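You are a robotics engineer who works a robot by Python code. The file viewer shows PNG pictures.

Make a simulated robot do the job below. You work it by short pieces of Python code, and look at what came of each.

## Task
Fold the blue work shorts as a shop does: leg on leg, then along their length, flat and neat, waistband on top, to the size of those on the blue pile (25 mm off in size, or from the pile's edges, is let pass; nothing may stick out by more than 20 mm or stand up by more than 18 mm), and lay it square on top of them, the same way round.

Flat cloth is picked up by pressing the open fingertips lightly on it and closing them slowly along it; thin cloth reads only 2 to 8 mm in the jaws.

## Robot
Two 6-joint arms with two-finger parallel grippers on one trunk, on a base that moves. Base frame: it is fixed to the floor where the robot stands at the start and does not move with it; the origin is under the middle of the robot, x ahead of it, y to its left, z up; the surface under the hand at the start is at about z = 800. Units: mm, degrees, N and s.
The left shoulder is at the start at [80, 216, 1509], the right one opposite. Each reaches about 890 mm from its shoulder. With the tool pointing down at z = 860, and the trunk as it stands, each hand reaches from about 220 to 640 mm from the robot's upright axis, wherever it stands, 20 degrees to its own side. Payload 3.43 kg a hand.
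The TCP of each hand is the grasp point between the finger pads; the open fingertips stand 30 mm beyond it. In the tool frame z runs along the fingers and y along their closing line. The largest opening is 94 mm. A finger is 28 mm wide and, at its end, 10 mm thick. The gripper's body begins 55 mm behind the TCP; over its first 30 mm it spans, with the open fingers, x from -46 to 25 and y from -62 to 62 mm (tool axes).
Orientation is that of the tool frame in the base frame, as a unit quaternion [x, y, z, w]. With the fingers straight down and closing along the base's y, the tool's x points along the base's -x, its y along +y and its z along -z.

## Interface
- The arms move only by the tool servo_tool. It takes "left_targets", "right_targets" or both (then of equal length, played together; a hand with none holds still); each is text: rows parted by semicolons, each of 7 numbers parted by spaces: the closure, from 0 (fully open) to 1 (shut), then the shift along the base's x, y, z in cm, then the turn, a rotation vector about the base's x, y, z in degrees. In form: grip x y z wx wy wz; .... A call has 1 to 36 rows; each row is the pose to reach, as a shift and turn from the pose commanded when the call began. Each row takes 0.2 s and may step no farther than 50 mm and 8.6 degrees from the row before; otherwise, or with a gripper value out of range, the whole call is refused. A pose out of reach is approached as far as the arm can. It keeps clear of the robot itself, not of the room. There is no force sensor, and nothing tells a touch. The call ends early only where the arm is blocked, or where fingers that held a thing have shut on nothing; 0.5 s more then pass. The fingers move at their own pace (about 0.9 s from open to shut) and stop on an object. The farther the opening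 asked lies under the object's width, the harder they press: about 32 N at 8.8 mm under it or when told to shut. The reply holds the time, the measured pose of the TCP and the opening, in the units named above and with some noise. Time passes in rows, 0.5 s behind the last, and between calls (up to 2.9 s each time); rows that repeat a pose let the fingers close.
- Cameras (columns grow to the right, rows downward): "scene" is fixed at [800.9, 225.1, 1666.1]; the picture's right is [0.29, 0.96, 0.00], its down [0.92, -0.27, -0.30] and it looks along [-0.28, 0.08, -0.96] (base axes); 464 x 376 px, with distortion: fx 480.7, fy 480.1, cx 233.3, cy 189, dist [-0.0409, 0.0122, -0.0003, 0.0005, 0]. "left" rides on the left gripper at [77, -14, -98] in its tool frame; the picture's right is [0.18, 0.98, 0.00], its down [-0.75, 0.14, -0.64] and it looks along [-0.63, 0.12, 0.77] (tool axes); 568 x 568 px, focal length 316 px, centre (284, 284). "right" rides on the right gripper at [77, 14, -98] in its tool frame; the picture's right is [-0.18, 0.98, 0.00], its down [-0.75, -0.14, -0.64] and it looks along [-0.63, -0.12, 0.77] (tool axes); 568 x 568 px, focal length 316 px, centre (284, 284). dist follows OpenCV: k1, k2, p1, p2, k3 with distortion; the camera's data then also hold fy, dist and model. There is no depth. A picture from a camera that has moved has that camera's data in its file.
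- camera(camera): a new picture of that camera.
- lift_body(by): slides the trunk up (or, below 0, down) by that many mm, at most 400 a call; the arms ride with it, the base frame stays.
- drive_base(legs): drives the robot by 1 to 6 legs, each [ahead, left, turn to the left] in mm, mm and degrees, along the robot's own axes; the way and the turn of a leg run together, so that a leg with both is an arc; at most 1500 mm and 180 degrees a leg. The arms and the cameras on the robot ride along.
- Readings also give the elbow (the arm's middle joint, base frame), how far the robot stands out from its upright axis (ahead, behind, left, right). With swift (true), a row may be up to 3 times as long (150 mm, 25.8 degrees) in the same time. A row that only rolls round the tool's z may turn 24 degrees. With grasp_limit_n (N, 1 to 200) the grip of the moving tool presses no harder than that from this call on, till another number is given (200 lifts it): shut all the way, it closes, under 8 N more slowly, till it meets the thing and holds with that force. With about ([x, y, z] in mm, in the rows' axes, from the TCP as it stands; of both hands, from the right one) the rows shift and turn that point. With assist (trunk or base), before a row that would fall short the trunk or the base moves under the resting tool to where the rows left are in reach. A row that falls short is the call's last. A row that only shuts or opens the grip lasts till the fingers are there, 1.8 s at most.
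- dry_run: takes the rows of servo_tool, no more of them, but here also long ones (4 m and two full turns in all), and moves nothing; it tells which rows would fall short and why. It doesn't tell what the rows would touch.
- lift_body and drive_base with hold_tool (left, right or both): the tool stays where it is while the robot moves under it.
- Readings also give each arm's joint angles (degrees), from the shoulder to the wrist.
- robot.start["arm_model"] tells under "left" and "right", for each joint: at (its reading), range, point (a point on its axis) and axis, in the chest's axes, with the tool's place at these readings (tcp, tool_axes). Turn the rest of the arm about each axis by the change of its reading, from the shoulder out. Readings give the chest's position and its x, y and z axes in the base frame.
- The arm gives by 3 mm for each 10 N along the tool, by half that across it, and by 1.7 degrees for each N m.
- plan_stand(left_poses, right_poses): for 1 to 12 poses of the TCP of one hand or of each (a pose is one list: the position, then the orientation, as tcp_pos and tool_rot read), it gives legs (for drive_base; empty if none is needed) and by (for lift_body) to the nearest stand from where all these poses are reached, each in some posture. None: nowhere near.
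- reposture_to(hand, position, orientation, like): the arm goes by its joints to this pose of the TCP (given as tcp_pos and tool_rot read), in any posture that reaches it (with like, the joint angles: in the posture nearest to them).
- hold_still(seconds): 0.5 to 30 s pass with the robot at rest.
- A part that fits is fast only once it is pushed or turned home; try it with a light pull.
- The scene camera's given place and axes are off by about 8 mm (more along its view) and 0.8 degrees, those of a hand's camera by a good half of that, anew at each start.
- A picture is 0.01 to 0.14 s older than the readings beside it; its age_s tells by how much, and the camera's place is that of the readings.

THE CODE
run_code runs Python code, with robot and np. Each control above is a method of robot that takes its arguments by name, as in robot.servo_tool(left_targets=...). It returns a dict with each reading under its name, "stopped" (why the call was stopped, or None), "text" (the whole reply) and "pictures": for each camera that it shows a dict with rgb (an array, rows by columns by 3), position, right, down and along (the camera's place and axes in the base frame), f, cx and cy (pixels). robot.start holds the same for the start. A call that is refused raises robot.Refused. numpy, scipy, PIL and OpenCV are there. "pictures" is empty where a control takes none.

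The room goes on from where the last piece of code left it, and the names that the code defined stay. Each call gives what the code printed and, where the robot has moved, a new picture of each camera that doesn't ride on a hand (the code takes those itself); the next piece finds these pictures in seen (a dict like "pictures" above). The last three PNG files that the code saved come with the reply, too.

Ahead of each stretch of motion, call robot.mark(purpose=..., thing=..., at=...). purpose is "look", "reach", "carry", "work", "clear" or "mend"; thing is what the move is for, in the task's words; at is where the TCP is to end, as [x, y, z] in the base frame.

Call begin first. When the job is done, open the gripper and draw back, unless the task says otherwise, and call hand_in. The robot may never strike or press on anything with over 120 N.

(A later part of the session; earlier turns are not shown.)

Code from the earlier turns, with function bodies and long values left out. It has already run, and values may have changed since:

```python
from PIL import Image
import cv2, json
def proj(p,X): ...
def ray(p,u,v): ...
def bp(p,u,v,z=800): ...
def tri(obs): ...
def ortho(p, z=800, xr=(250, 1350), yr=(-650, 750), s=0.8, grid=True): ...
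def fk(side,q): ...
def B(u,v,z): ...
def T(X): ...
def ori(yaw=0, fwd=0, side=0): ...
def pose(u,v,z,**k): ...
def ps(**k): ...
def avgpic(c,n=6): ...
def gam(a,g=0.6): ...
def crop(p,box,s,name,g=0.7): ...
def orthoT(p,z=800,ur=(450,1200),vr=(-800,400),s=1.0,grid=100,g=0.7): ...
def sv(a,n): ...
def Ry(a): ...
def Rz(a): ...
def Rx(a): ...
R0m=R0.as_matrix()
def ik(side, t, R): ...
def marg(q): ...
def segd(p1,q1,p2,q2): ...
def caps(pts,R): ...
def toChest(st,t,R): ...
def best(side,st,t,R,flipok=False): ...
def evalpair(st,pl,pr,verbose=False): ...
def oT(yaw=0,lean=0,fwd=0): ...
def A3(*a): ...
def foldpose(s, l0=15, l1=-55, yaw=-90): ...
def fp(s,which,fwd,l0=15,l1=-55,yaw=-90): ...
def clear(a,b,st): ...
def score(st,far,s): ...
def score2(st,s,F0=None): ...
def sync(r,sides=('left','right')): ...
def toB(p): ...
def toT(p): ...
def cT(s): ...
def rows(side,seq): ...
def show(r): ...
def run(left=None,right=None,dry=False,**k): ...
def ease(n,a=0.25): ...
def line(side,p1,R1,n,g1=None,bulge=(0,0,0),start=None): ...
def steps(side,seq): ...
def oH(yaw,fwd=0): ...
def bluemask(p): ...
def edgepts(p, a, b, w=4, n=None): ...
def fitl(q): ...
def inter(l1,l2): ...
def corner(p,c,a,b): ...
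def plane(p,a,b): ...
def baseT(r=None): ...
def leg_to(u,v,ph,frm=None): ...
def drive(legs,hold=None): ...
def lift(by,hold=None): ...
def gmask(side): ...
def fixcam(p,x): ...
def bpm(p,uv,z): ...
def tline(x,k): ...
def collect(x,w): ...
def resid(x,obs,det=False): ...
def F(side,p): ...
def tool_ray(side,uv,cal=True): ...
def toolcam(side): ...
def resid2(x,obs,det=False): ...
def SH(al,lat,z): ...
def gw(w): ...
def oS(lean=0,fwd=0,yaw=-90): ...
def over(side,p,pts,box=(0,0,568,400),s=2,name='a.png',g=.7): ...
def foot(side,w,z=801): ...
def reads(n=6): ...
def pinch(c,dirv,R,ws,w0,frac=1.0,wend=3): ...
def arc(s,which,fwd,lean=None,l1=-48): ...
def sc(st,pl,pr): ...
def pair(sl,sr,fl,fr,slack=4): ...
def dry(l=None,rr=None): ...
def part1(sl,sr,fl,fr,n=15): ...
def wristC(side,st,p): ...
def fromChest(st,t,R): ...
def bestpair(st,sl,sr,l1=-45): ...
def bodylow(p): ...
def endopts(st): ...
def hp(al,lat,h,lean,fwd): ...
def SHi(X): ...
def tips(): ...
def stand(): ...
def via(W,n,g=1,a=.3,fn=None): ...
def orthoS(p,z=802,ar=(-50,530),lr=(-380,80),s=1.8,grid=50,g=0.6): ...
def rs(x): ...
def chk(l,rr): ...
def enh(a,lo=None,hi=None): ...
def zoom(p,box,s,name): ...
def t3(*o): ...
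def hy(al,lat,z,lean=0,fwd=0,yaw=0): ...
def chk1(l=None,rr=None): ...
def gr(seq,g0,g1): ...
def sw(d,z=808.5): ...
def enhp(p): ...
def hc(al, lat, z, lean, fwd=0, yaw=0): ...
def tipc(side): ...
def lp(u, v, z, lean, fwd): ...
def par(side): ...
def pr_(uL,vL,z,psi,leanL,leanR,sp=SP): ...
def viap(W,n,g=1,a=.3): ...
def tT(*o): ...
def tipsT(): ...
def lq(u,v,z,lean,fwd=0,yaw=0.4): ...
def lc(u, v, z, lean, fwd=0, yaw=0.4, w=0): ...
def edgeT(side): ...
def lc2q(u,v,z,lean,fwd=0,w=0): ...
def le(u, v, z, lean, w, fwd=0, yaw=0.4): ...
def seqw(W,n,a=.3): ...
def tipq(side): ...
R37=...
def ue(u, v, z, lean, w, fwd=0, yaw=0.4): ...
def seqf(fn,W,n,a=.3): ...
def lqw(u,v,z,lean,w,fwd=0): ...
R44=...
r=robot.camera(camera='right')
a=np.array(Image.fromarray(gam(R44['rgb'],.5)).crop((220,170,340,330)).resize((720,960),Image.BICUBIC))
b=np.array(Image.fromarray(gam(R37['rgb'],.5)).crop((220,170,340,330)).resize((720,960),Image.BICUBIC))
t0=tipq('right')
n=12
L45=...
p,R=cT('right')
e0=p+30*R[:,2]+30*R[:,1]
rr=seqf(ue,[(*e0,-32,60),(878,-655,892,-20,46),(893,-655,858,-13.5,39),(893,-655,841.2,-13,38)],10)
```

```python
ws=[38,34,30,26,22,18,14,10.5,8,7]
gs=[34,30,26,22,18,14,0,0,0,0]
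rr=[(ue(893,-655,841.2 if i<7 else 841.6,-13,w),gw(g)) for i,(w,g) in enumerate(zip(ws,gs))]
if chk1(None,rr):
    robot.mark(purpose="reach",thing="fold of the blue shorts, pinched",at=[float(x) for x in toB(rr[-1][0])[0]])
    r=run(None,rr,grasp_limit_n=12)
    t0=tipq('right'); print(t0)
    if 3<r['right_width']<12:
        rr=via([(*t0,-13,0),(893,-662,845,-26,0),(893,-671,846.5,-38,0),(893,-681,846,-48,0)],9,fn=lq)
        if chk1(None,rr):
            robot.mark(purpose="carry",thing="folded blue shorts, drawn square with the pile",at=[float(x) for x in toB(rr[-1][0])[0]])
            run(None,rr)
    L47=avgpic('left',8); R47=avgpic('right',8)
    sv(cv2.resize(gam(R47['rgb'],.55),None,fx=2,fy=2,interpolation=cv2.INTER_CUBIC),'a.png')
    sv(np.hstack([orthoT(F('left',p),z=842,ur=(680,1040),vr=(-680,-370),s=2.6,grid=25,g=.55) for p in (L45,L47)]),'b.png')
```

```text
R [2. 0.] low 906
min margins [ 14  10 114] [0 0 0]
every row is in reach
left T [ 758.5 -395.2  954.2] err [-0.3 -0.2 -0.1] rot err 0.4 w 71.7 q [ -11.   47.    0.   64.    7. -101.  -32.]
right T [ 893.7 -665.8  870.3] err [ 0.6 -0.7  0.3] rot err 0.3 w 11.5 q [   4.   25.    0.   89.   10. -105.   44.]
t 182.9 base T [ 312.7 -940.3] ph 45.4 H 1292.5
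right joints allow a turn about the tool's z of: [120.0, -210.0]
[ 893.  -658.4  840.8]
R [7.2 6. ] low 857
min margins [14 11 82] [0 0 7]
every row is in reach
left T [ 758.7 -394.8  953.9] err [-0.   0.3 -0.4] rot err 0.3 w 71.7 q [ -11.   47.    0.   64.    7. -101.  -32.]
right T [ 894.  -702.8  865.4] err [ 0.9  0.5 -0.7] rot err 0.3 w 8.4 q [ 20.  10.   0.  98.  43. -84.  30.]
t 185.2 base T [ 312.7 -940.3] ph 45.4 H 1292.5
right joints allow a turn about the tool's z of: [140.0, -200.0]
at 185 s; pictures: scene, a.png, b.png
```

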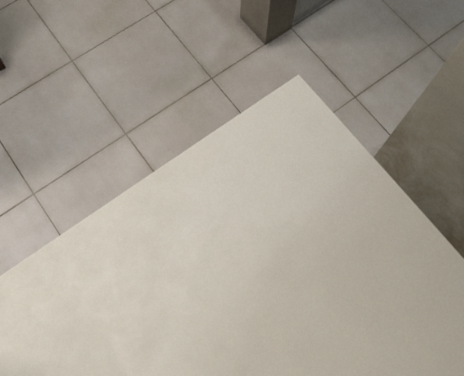

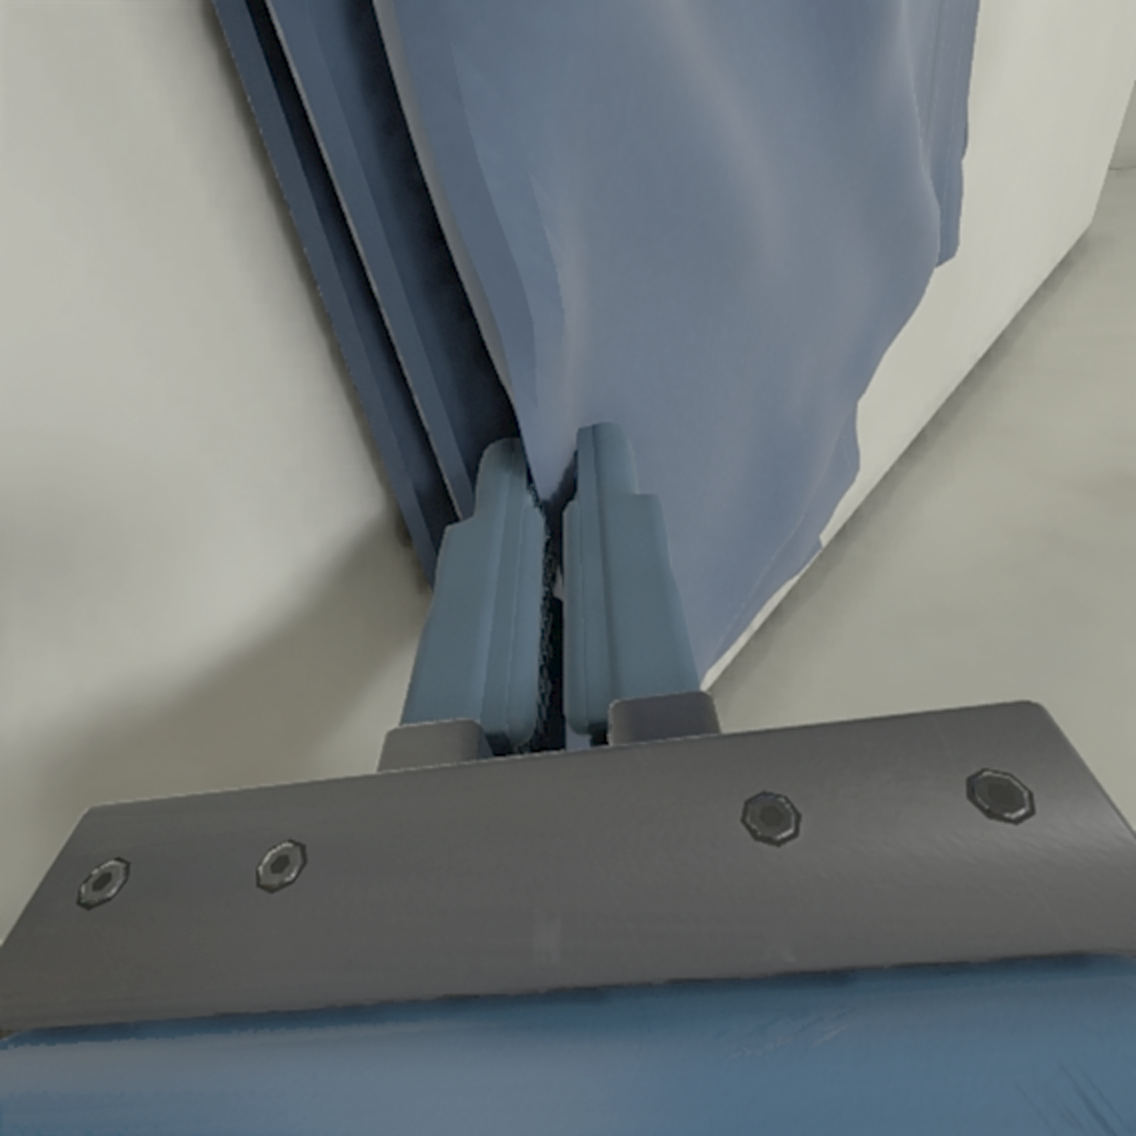

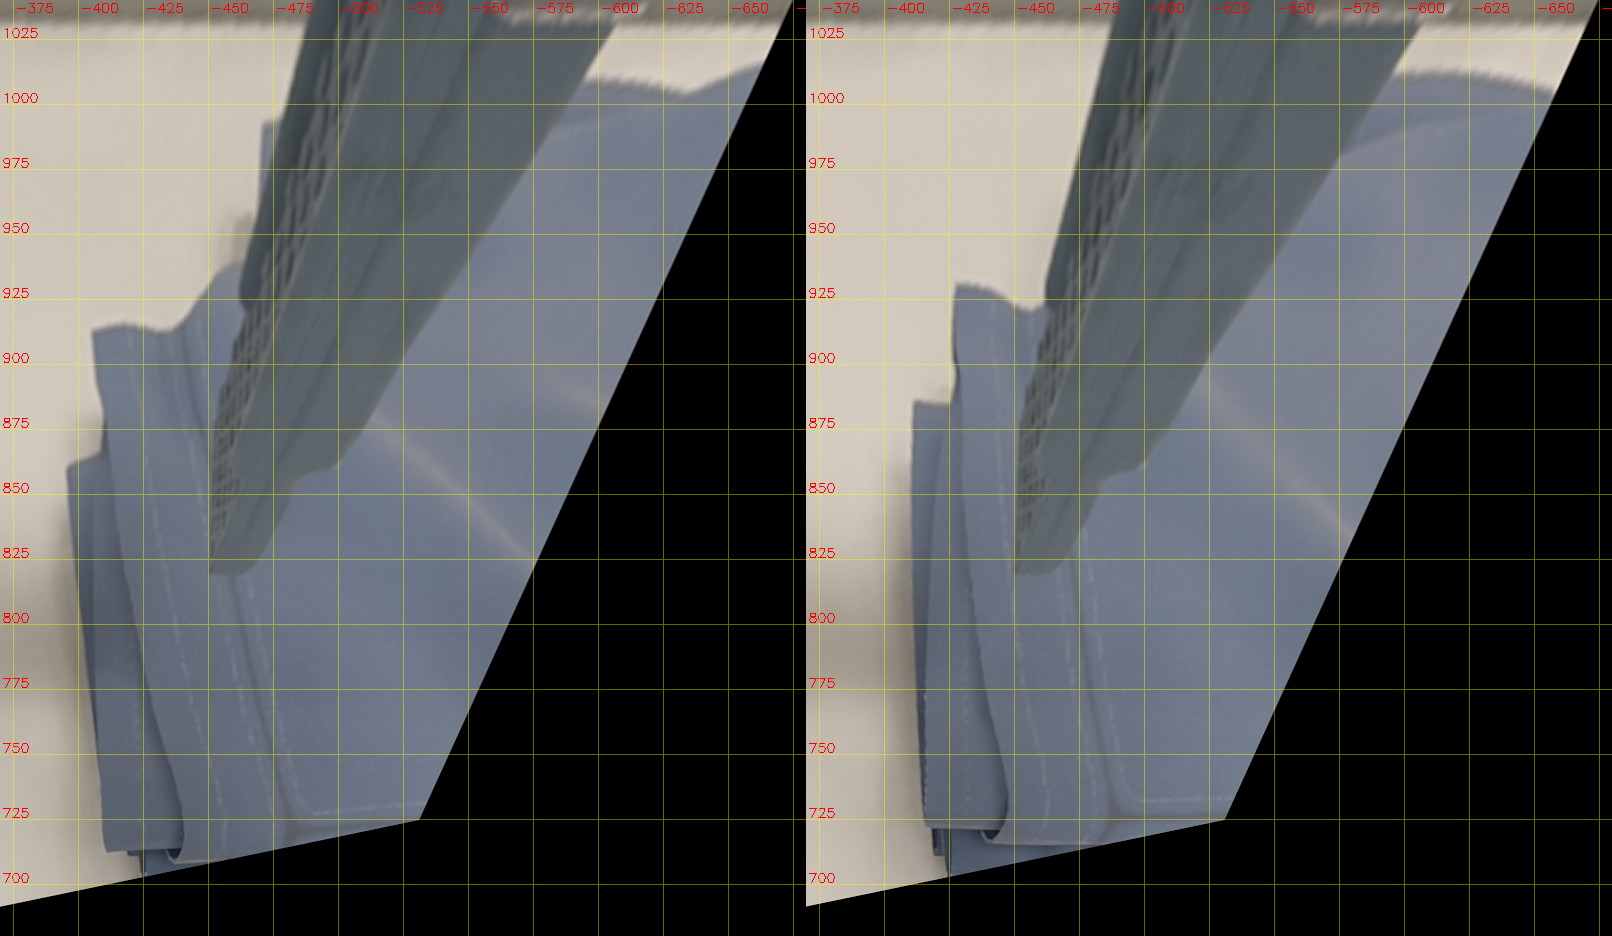

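```python
rr=via([(893,-681,846,-48,0),(892,-686.5,845.5,-54,0)],4,fn=lq)
if chk1(None,rr):
    robot.mark(purpose="carry",thing="folded blue shorts, drawn square with the pile",at=[float(x) for x in toB(rr[-1][0])[0]])
    run(None,rr)
    rr=[(lq(892,-688,846,-54),gw(18)),(lq(892,-691,847,-54),gw(26))]
    rr+=seqf(lqw,[(892,-691,847,-54,26),(891,-712,853,-52,32),(878,-722,874,-44,50),(840,-690,908,-32,72)],11)
    print([np.round(x[0][0]+30*x[0][1][:,2]-(94*(1-x[1])/2+10)*x[0][1][:,1],1) for x in rr])
    if chk1(None,rr):
        robot.mark(purpose="clear",thing="fold of the blue shorts",at=[float(x) for x in toB(rr[-1][0])[0]])
        run(None,rr,grasp_limit_n=200)
    L48=avgpic('left',12); R48=avgpic('right',12)
    sv(np.hstack([cv2.resize(gam(L48['rgb'],.6),None,fx=1.6,fy=1.6,interpolation=cv2.INTER_CUBIC),cv2.resize(gam(R48['rgb'],.6),None,fx=1.6,fy=1.6,interpolation=cv2.INTER_CUBIC)]),'a.png')
    sv(np.hstack([orthoT(F('left',L48),z=842,ur=(680,1040),vr=(-730,-380),s=2.6,grid=25,g=.55),orthoT(F('right',R48),z=842,ur=(680,1040),vr=(-730,-380),s=2.6,grid=25,g=.55)]),'b.png')
    print(T(F('right',R48)['position']))
```

```text
R [2.9 2.1] low 845
min margins [14 31 78] [0 0 3]
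every row is in reach
left T [ 758.8 -394.8  953.8] err [ 0.1  0.2 -0.5] rot err 0.3 w 71.7 q [ -11.   47.    0.   64.    7. -101.  -32.]
right T [ 893.2 -709.9  862. ] err [ 1.   0.8 -1.1] rot err 0.3 w 8.2 q [ 22.   8.   0.  97.  49. -81.  25.]
t 186.5 base T [ 312.7 -940.3] ph 45.4 H 1292.5
right joints allow a turn about the tool's z of: [140.0, -190.0]
[array([ 892.1, -699.2,  830.6]), array([ 892.1, -704.5,  828.4]), array([ 892.1, -705.8,  828.5]), array([ 892.2, -709.8,  828.8]), array([ 892.2, -716.5,  829.7]), array([ 891.4, -725.8,  831.8]), array([ 889.3, -736. ,  835.9]), array([ 884.7, -744.4,  842.6]), array([ 875.8, -747.1,  852. ]), array([ 862.6, -742.3,  864. ]), array([ 850.5, -735.4,  874.6]), array([ 842.9, -730.6,  881.3]), array([ 840.3, -729. ,  883.6])]
R [22.5  4.5] low 846
min margins [14  9 77] [ 0 12  4]
every row is in reach
left T [ 758.7 -395.1  954. ] err [-0.  -0.  -0.3] rot err 0.3 w 71.7 q [ -11.   47.    0.   64.    7. -101.  -32.]
right T [ 841.1 -705.8  932.5] err [ 1.   0.1 -0.9] rot err 0.1 w 70.3 q [  11.   12.    0.  115.   27. -106.   47.]
t 189.5 base T [ 312.7 -940.3] ph 45.4 H 1292.5
right joints allow a turn about the tool's z of: [120.0, -210.0]
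[ 768.2 -743.9 1017.4]
at 189 s; pictures: scene, a.png, b.png
```

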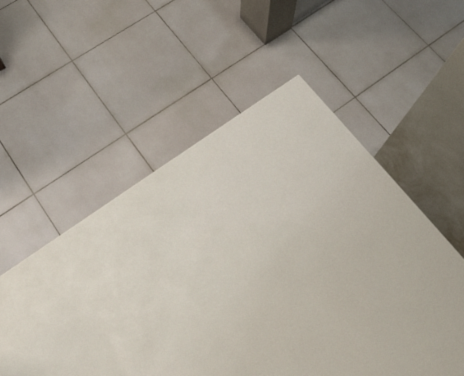

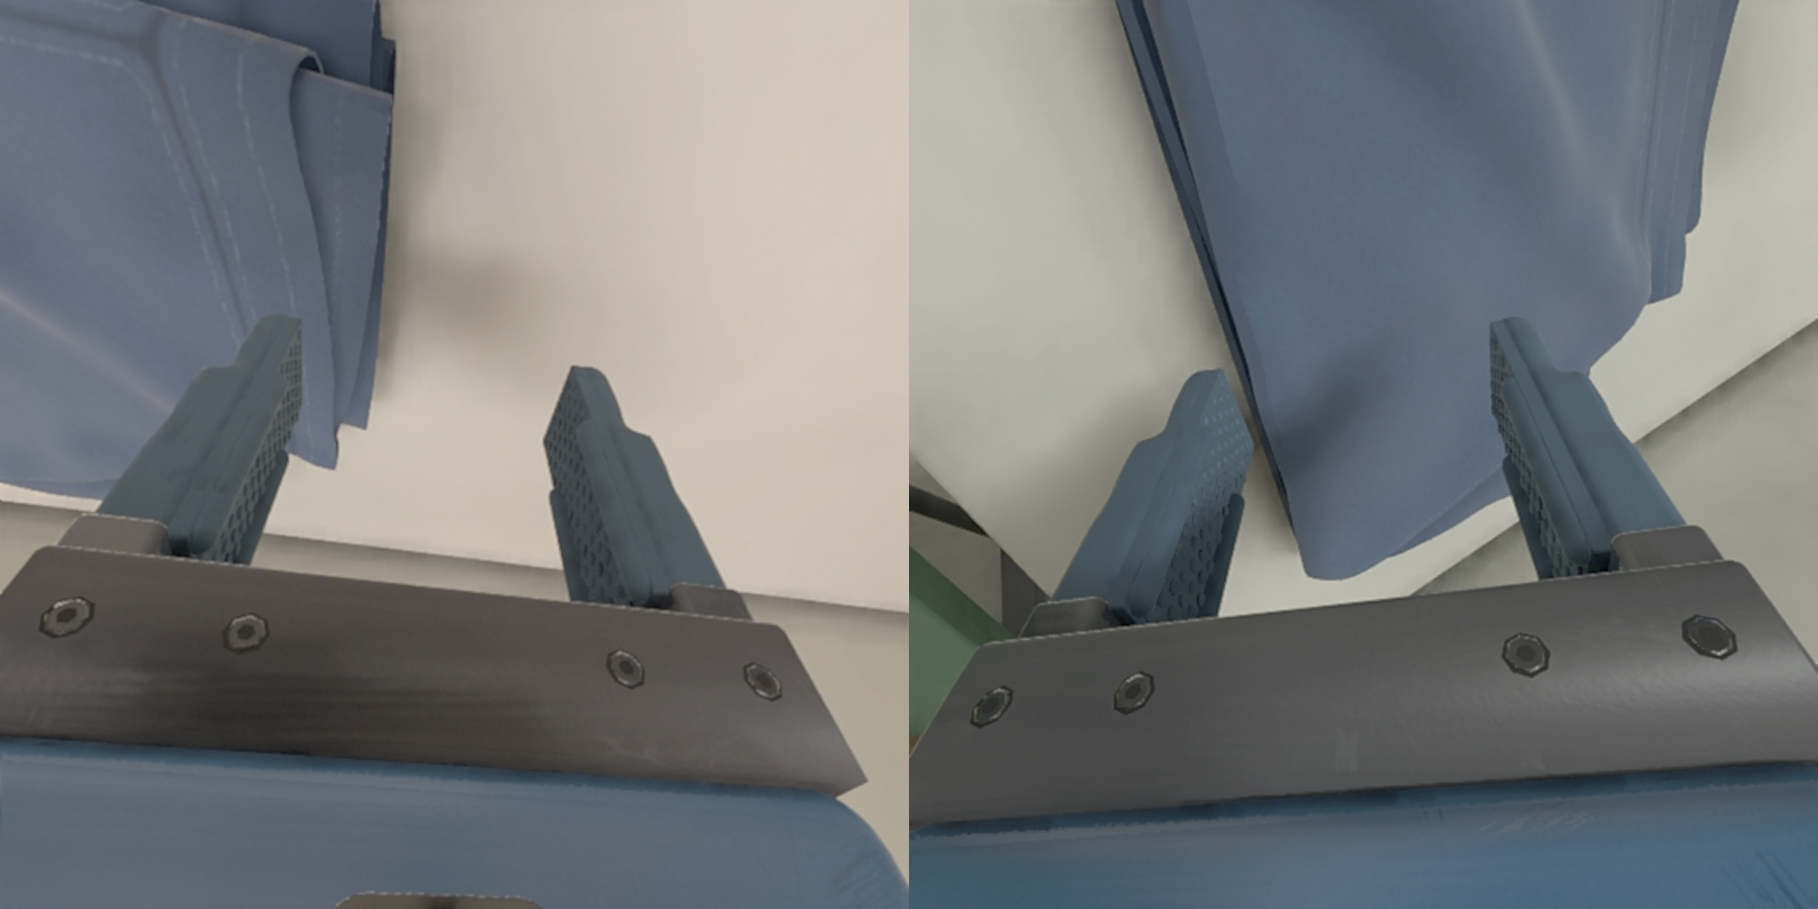

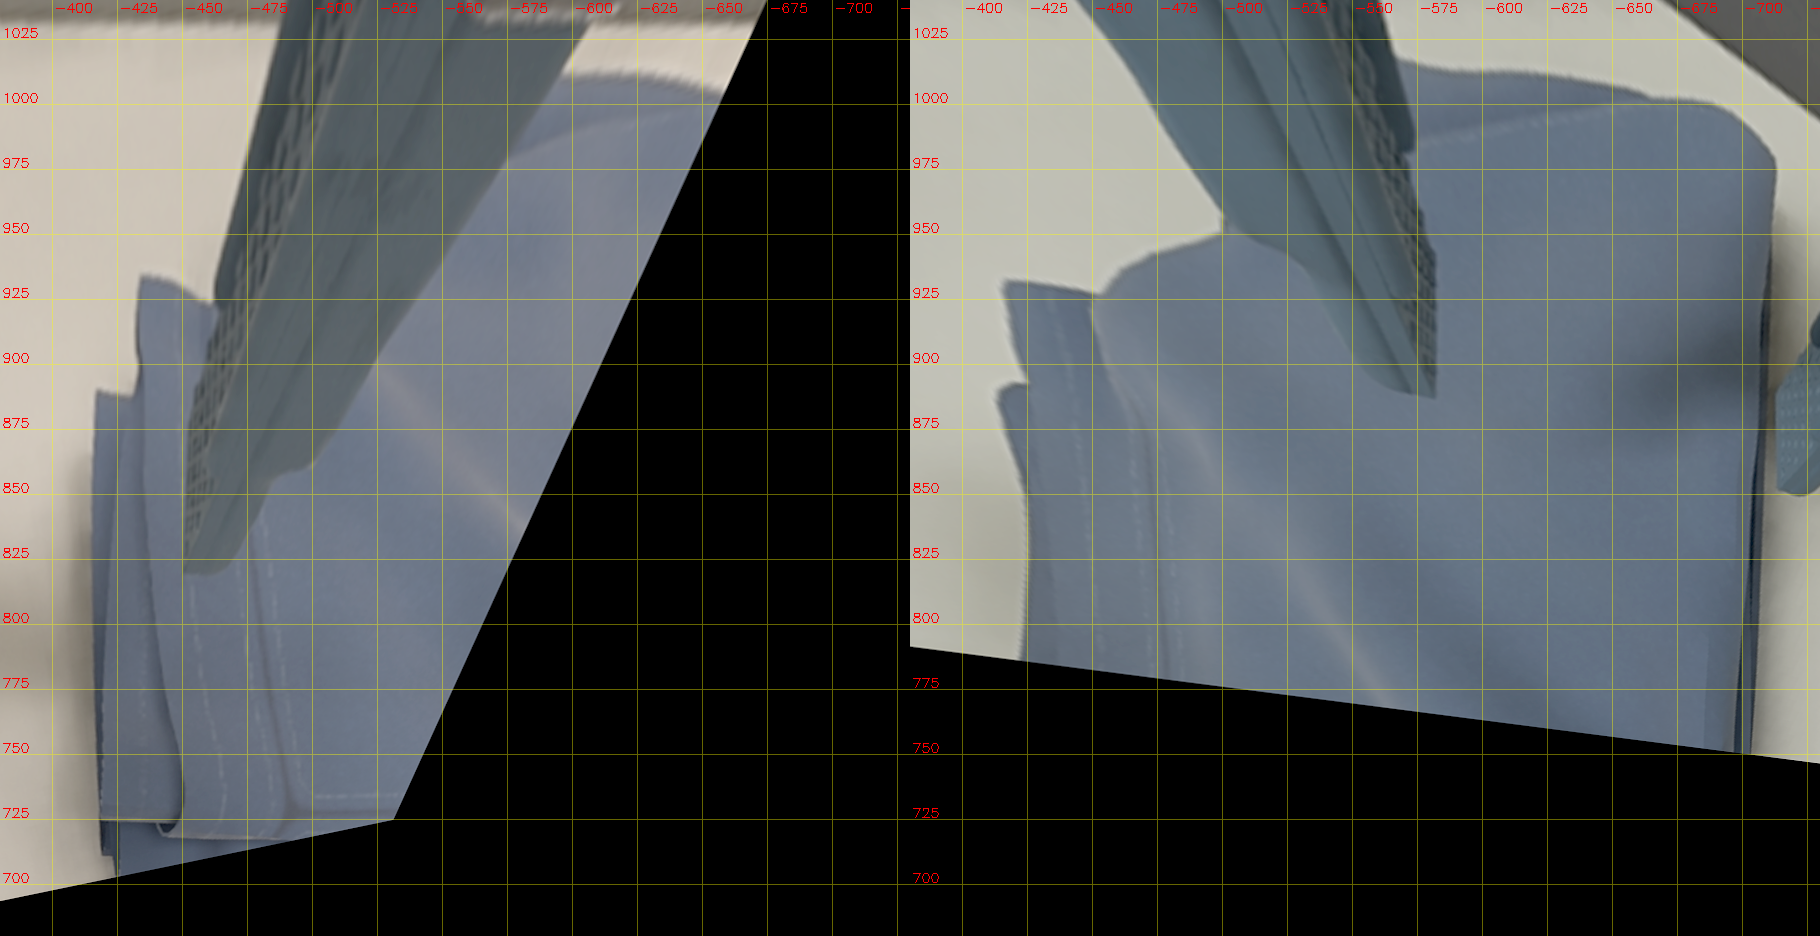

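```python
t0=tipq('right'); n=9
rr=via([(*t0,-32,0),(890,-620,903,-39,0),(928,-560,888,-44,0),lc2q(932,-560,868,-45)],n,fn=lq)
rr=[(p,1) for p,_ in rr]
if chk1(None,rr):
    robot.mark(purpose="reach",thing="top leg of the blue shorts, to smooth it",at=[float(x) for x in toB(lc(932,-560,841.2,-45))[0]])
    rr=rr[:-1]+via([(932,-560,872,-45),(932,-560,841.2,-45)],6,fn=lc)
    print([np.round(x[0][0]+30*x[0][1][:,2]-10*x[0][1][:,1],1) for x in rr])
    r=run(None,rr)
    L49=avgpic('left',6); R49=avgpic('right',6)
    if r['right_width']<1:
        rr=via([(932,-560,841.2,-45),(929,-545,841.3,-45)],6,fn=lc)
        robot.mark(purpose="work",thing="top leg of the blue shorts, drawn tight over the fold",at=[float(x) for x in toB(rr[-1][0])[0]])
        run(None,rr)
    L50=avgpic('left',8); R50=avgpic('right',8)
    sv(np.hstack([cv2.resize(gam(L50['rgb'],.6),None,fx=1.6,fy=1.6,interpolation=cv2.INTER_CUBIC),cv2.resize(gam(R50['rgb'],.6),None,fx=1.6,fy=1.6,interpolation=cv2.INTER_CUBIC)]),'a.png')
    sv(np.hstack([orthoT(F('left',p),z=842,ur=(680,1040),vr=(-600,-380),s=2.6,grid=25,g=.55) for p in (L48,L49,L50)]),'b.png')
```

```text
R [40.3  3. ] low 891
min margins [14 10 87] [0 0 0]
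every row is in reach
[array([ 844.5, -692.3,  902.4]), array([ 858. , -673.8,  901.4]), array([ 879.6, -643.2,  898.8]), array([ 902.3, -608.9,  893.2]), array([ 921.1, -578.7,  885.4]), array([ 931.4, -561.6,  877.9]), array([ 933.2, -558.3,  872.2]), array([ 932.4, -559.4,  869. ]), array([ 932., -560.,  870.]), array([ 932. , -560. ,  863.9]), array([ 932. , -560. ,  856.6]), array([ 932. , -560. ,  849.3]), array([ 932. , -560. ,  843.2]), array([ 932. , -560. ,  841.2])]
left T [ 758.5 -395.1  954.2] err [-0.3 -0.1 -0.1] rot err 0.4 w 71.7 q [ -11.   47.    0.   64.    7. -101.  -32.]
right T [ 933.2 -573.9  869.4] err [ 1.1  0.3 -0.1] rot err 0.2 w 0.0 q [  8.  27.   0.  74.  36. -74.  36.]
t 192.5 base T [ 312.7 -940.3] ph 45.4 H 1292.6
right joints allow a turn about the tool's z of: [130.0, -200.0]
left T [ 758.6 -395.1  954.1] err [-0.1 -0.  -0.2] rot err 0.4 w 71.7 q [ -11.   47.    0.   64.    7. -101.  -32.]
right T [ 929.9 -559.6  869.7] err [ 0.8 -0.5  0.1] rot err 0.2 w 0.0 q [  6.  28.   0.  73.  36. -73.  36.]
t 194.0 base T [ 312.7 -940.3] ph 45.4 H 1292.5
right joints allow a turn about the tool's z of: [130.0, -200.0]
at 194 s; pictures: scene, a.png, b.png
```

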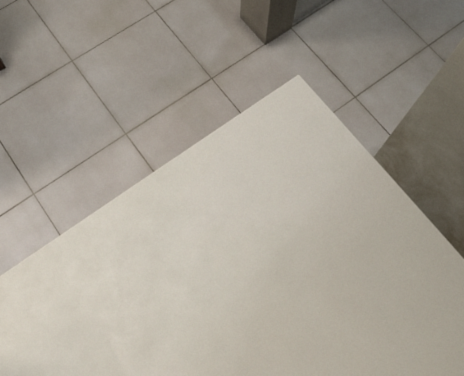

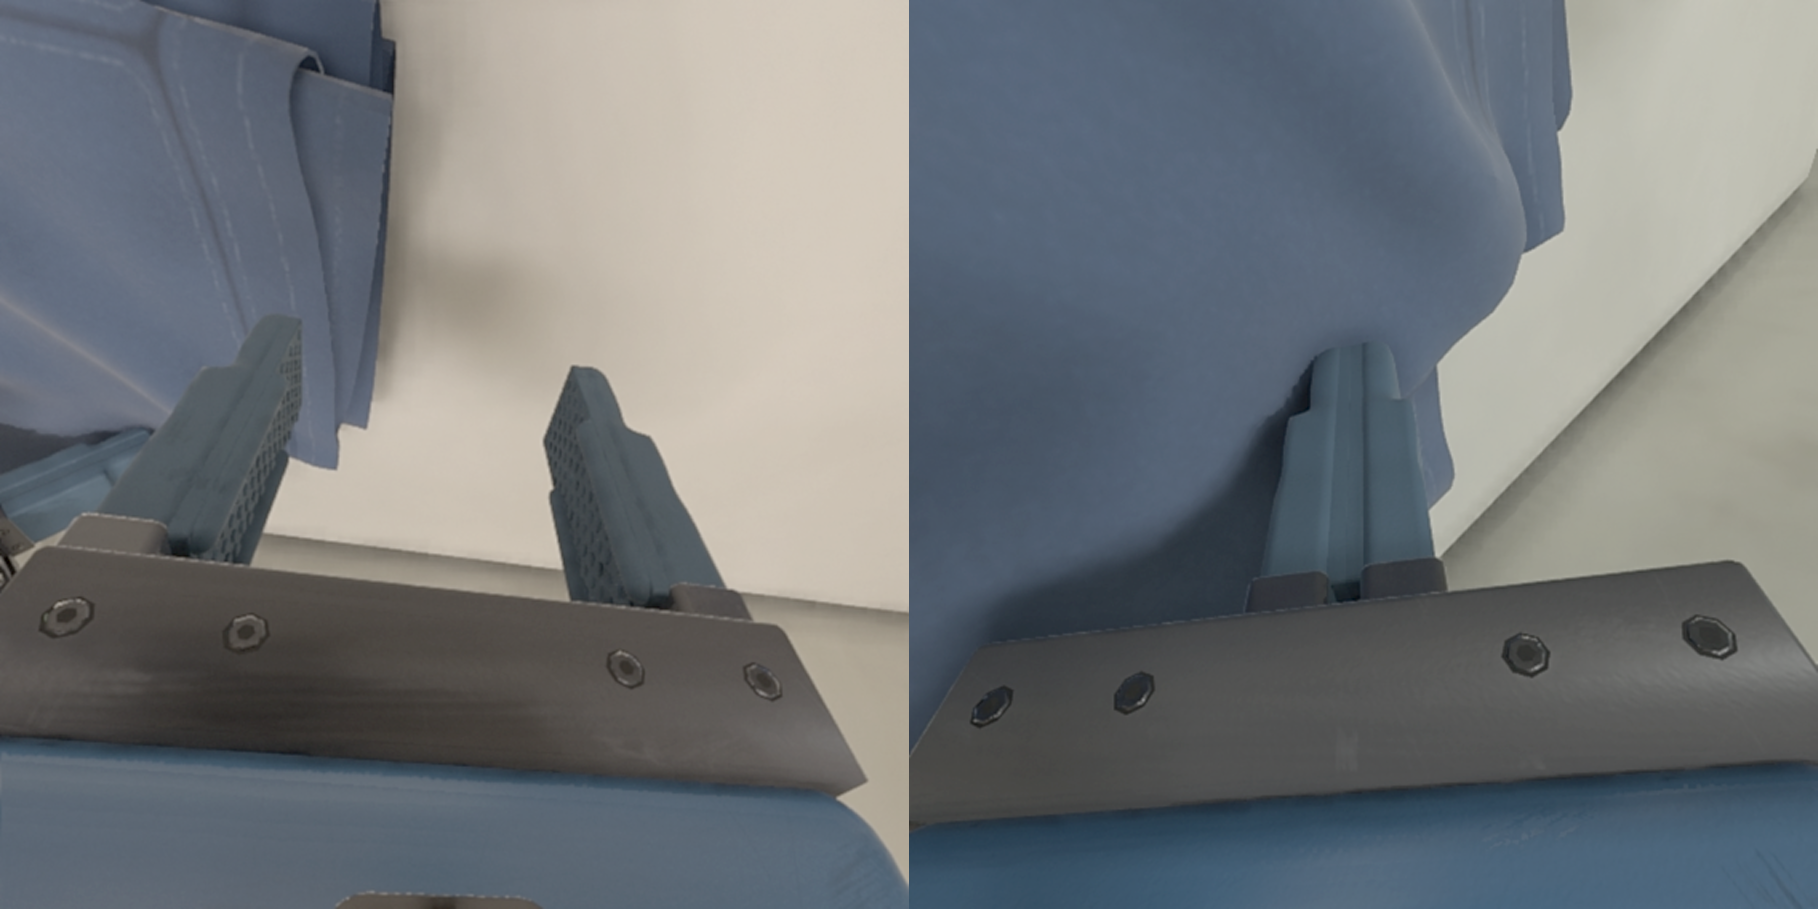

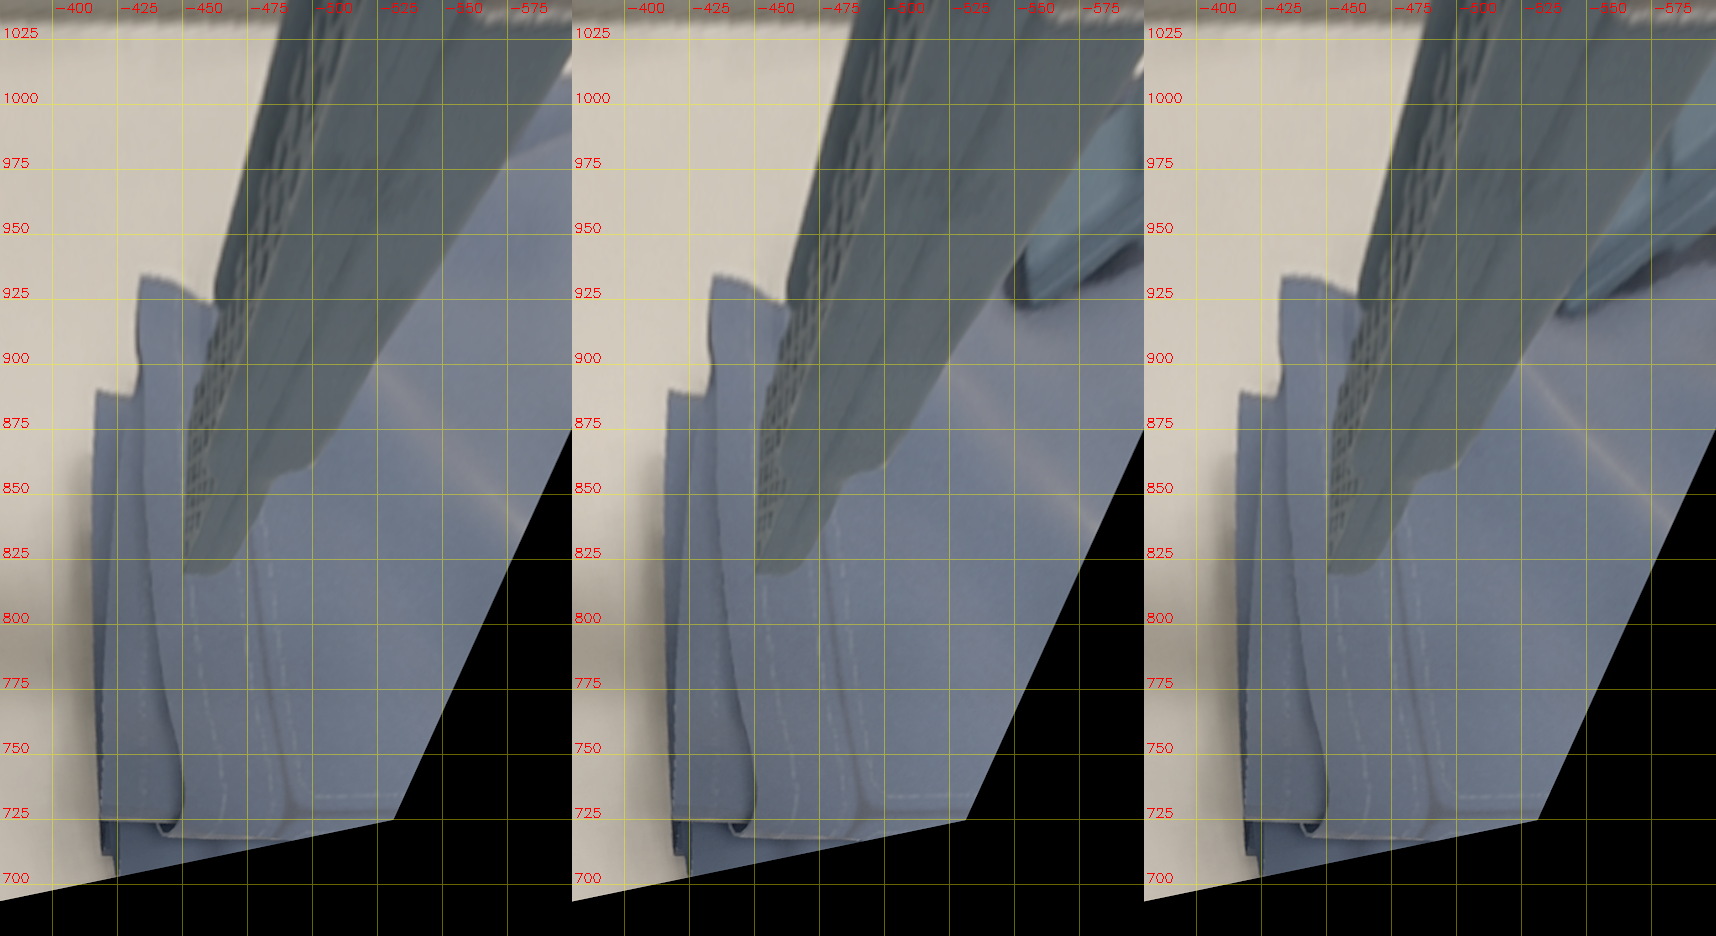

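```python
def lf(u,v,z,fwd,lean=0,yaw=.4):
    # pose by the near low edge of the shut fingertips
    R=Rz(np.radians(yaw))@Rx(-np.radians(lean))@Ry(-np.radians(fwd))@R0m; return (A3(u,v,z)-30*R[:,2]-14*R[:,0],R)
p,R=cT('left'); e0=p+30*R[:,2]+14*R[:,0]; print(e0,R[:,0])
l=via([(*e0,12),(780,-445,900,13),(795,-466,868,14),(796,-467,846,14)],9,fn=lf)
l+=via([(796,-467,846,14),(796,-467,837.8,14)],3,fn=lf)
print([np.round(x[0][0]+30*x[0][1][:,2]+14*x[0][1][:,0],1) for x in l])
if chk1(l,None):
    robot.mark(purpose="reach",thing="waistband of the blue shorts, to smooth it",at=[float(x) for x in toB(l[-1][0])[0]])
    run(l,None)
    L51=avgpic('left',8); R51=avgpic('right',8)
    sv(np.hstack([cv2.resize(gam(L51['rgb'],.6),None,fx=1.6,fy=1.6,interpolation=cv2.INTER_CUBIC),cv2.resize(gam(R51['rgb'],.6),None,fx=1.6,fy=1.6,interpolation=cv2.INTER_CUBIC)]),'a.png')
```

```text
[ 751.3 -395.1  922.1] [-1.  -0.  -0.2]
[array([ 754.1, -400.1,  920.4]), array([ 762.3, -414.7,  915.3]), array([ 774.7, -436.2,  905.7]), array([ 785.5, -453.5,  891.9]), array([ 792.7, -463.2,  876.1]), array([ 796.1, -467.2,  862.3]), array([ 796.5, -467.7,  852.7]), array([ 796.2, -467.2,  847.6]), array([ 796., -467.,  846.]), array([ 796. , -467. ,  843.9]), array([ 796. , -467. ,  839.9]), array([ 796. , -467. ,  837.8])]
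L [26.5  0.5] low 918
min margins [14 42 84] [0 0 6]
every row is in reach
left T [ 802.6 -467.3  870.5] err [ 0.3 -0.4  0.2] rot err 0.3 w 0.0 q [-19.  44.   0.  56.   6. -86. -25.]
right T [ 929.9 -559.8  869.9] err [ 0.8 -0.7  0.3] rot err 0.2 w 0.0 q [  6.  28.   0.  73.  36. -73.  36.]
t 196.7 base T [ 312.7 -940.3] ph 45.4 H 1292.5
left joints allow a turn about the tool's z of: [140.0, -190.0]
at 197 s; pictures: scene, a.png
```

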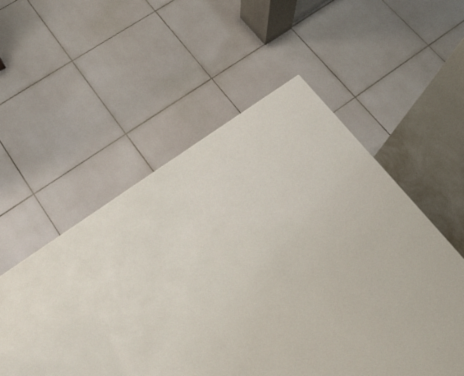

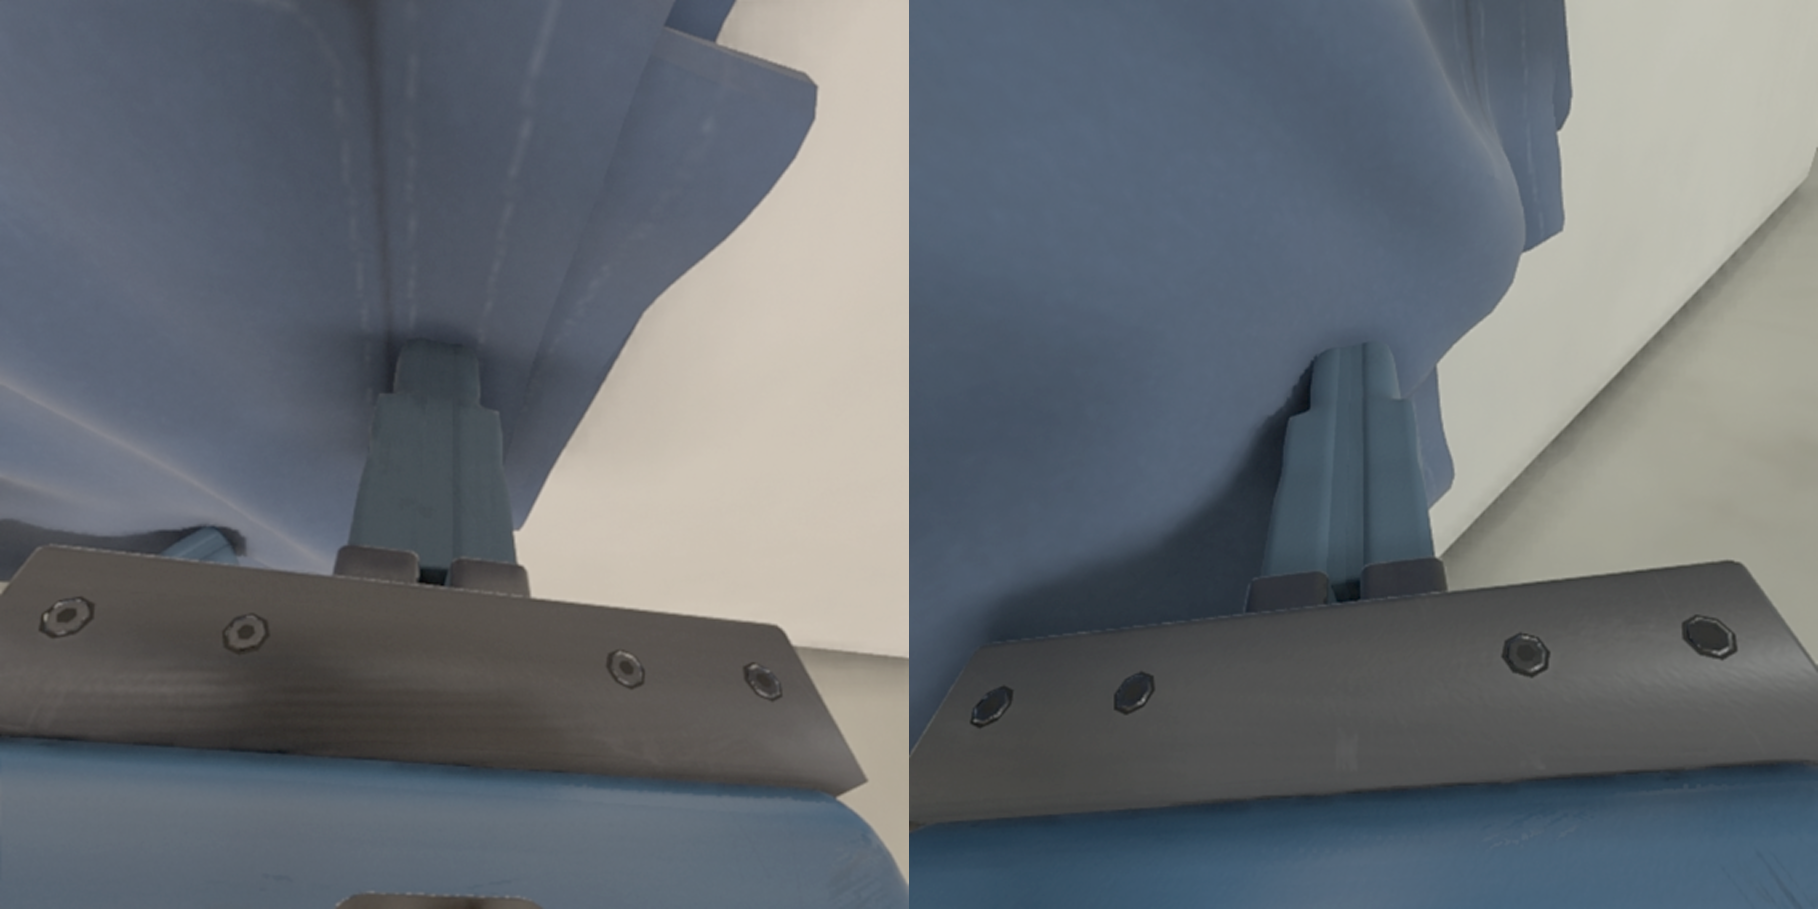

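```python
l=via([(796,-467,837.8,14),(788.5,-463.5,837.4,14),(781,-460,837.4,14)],6,fn=lf)
if chk1(l,None):
    robot.mark(purpose="work",thing="waistband of the blue shorts, smoothed",at=[float(x) for x in toB(l[-1][0])[0]])
    run(l,None)
    L52=avgpic('left',8); R52=avgpic('right',8)
    sv(np.hstack([cv2.resize(gam(L52['rgb'],.6),None,fx=1.6,fy=1.6,interpolation=cv2.INTER_CUBIC),cv2.resize(gam(R52['rgb'],.6),None,fx=1.6,fy=1.6,interpolation=cv2.INTER_CUBIC)]),'a.png')
    sv(np.hstack([orthoT(enhp(F('left',p)),z=840,ur=(690,940),vr=(-600,-380),s=3.5,grid=25,g=.7) for p in (L51,L52)]),'b.png')
    sv(np.hstack([orthoT(enhp(F('right',p)),z=848,ur=(820,1040),vr=(-600,-380),s=2.7,grid=25,g=.7) for p in (R49,R51,R52)]),'c.png')
```

```text
L [3.9 0. ] low 917
min margins [27 42 85] [3 0 0]
every row is in reach
left T [ 787.7 -460.7  870.2] err [ 0.4 -0.7  0.3] rot err 0.3 w 0.0 q [-18.  41.   0.  60.   6. -88. -26.]
right T [ 929.9 -559.8  869.9] err [ 0.8 -0.7  0.3] rot err 0.2 w 0.0 q [  6.  28.   0.  73.  36. -73.  36.]
t 198.1 base T [ 312.7 -940.3] ph 45.4 H 1292.5
left joints allow a turn about the tool's z of: [140.0, -190.0]
at 198 s; pictures: scene, a.png, b.png, c.png
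```

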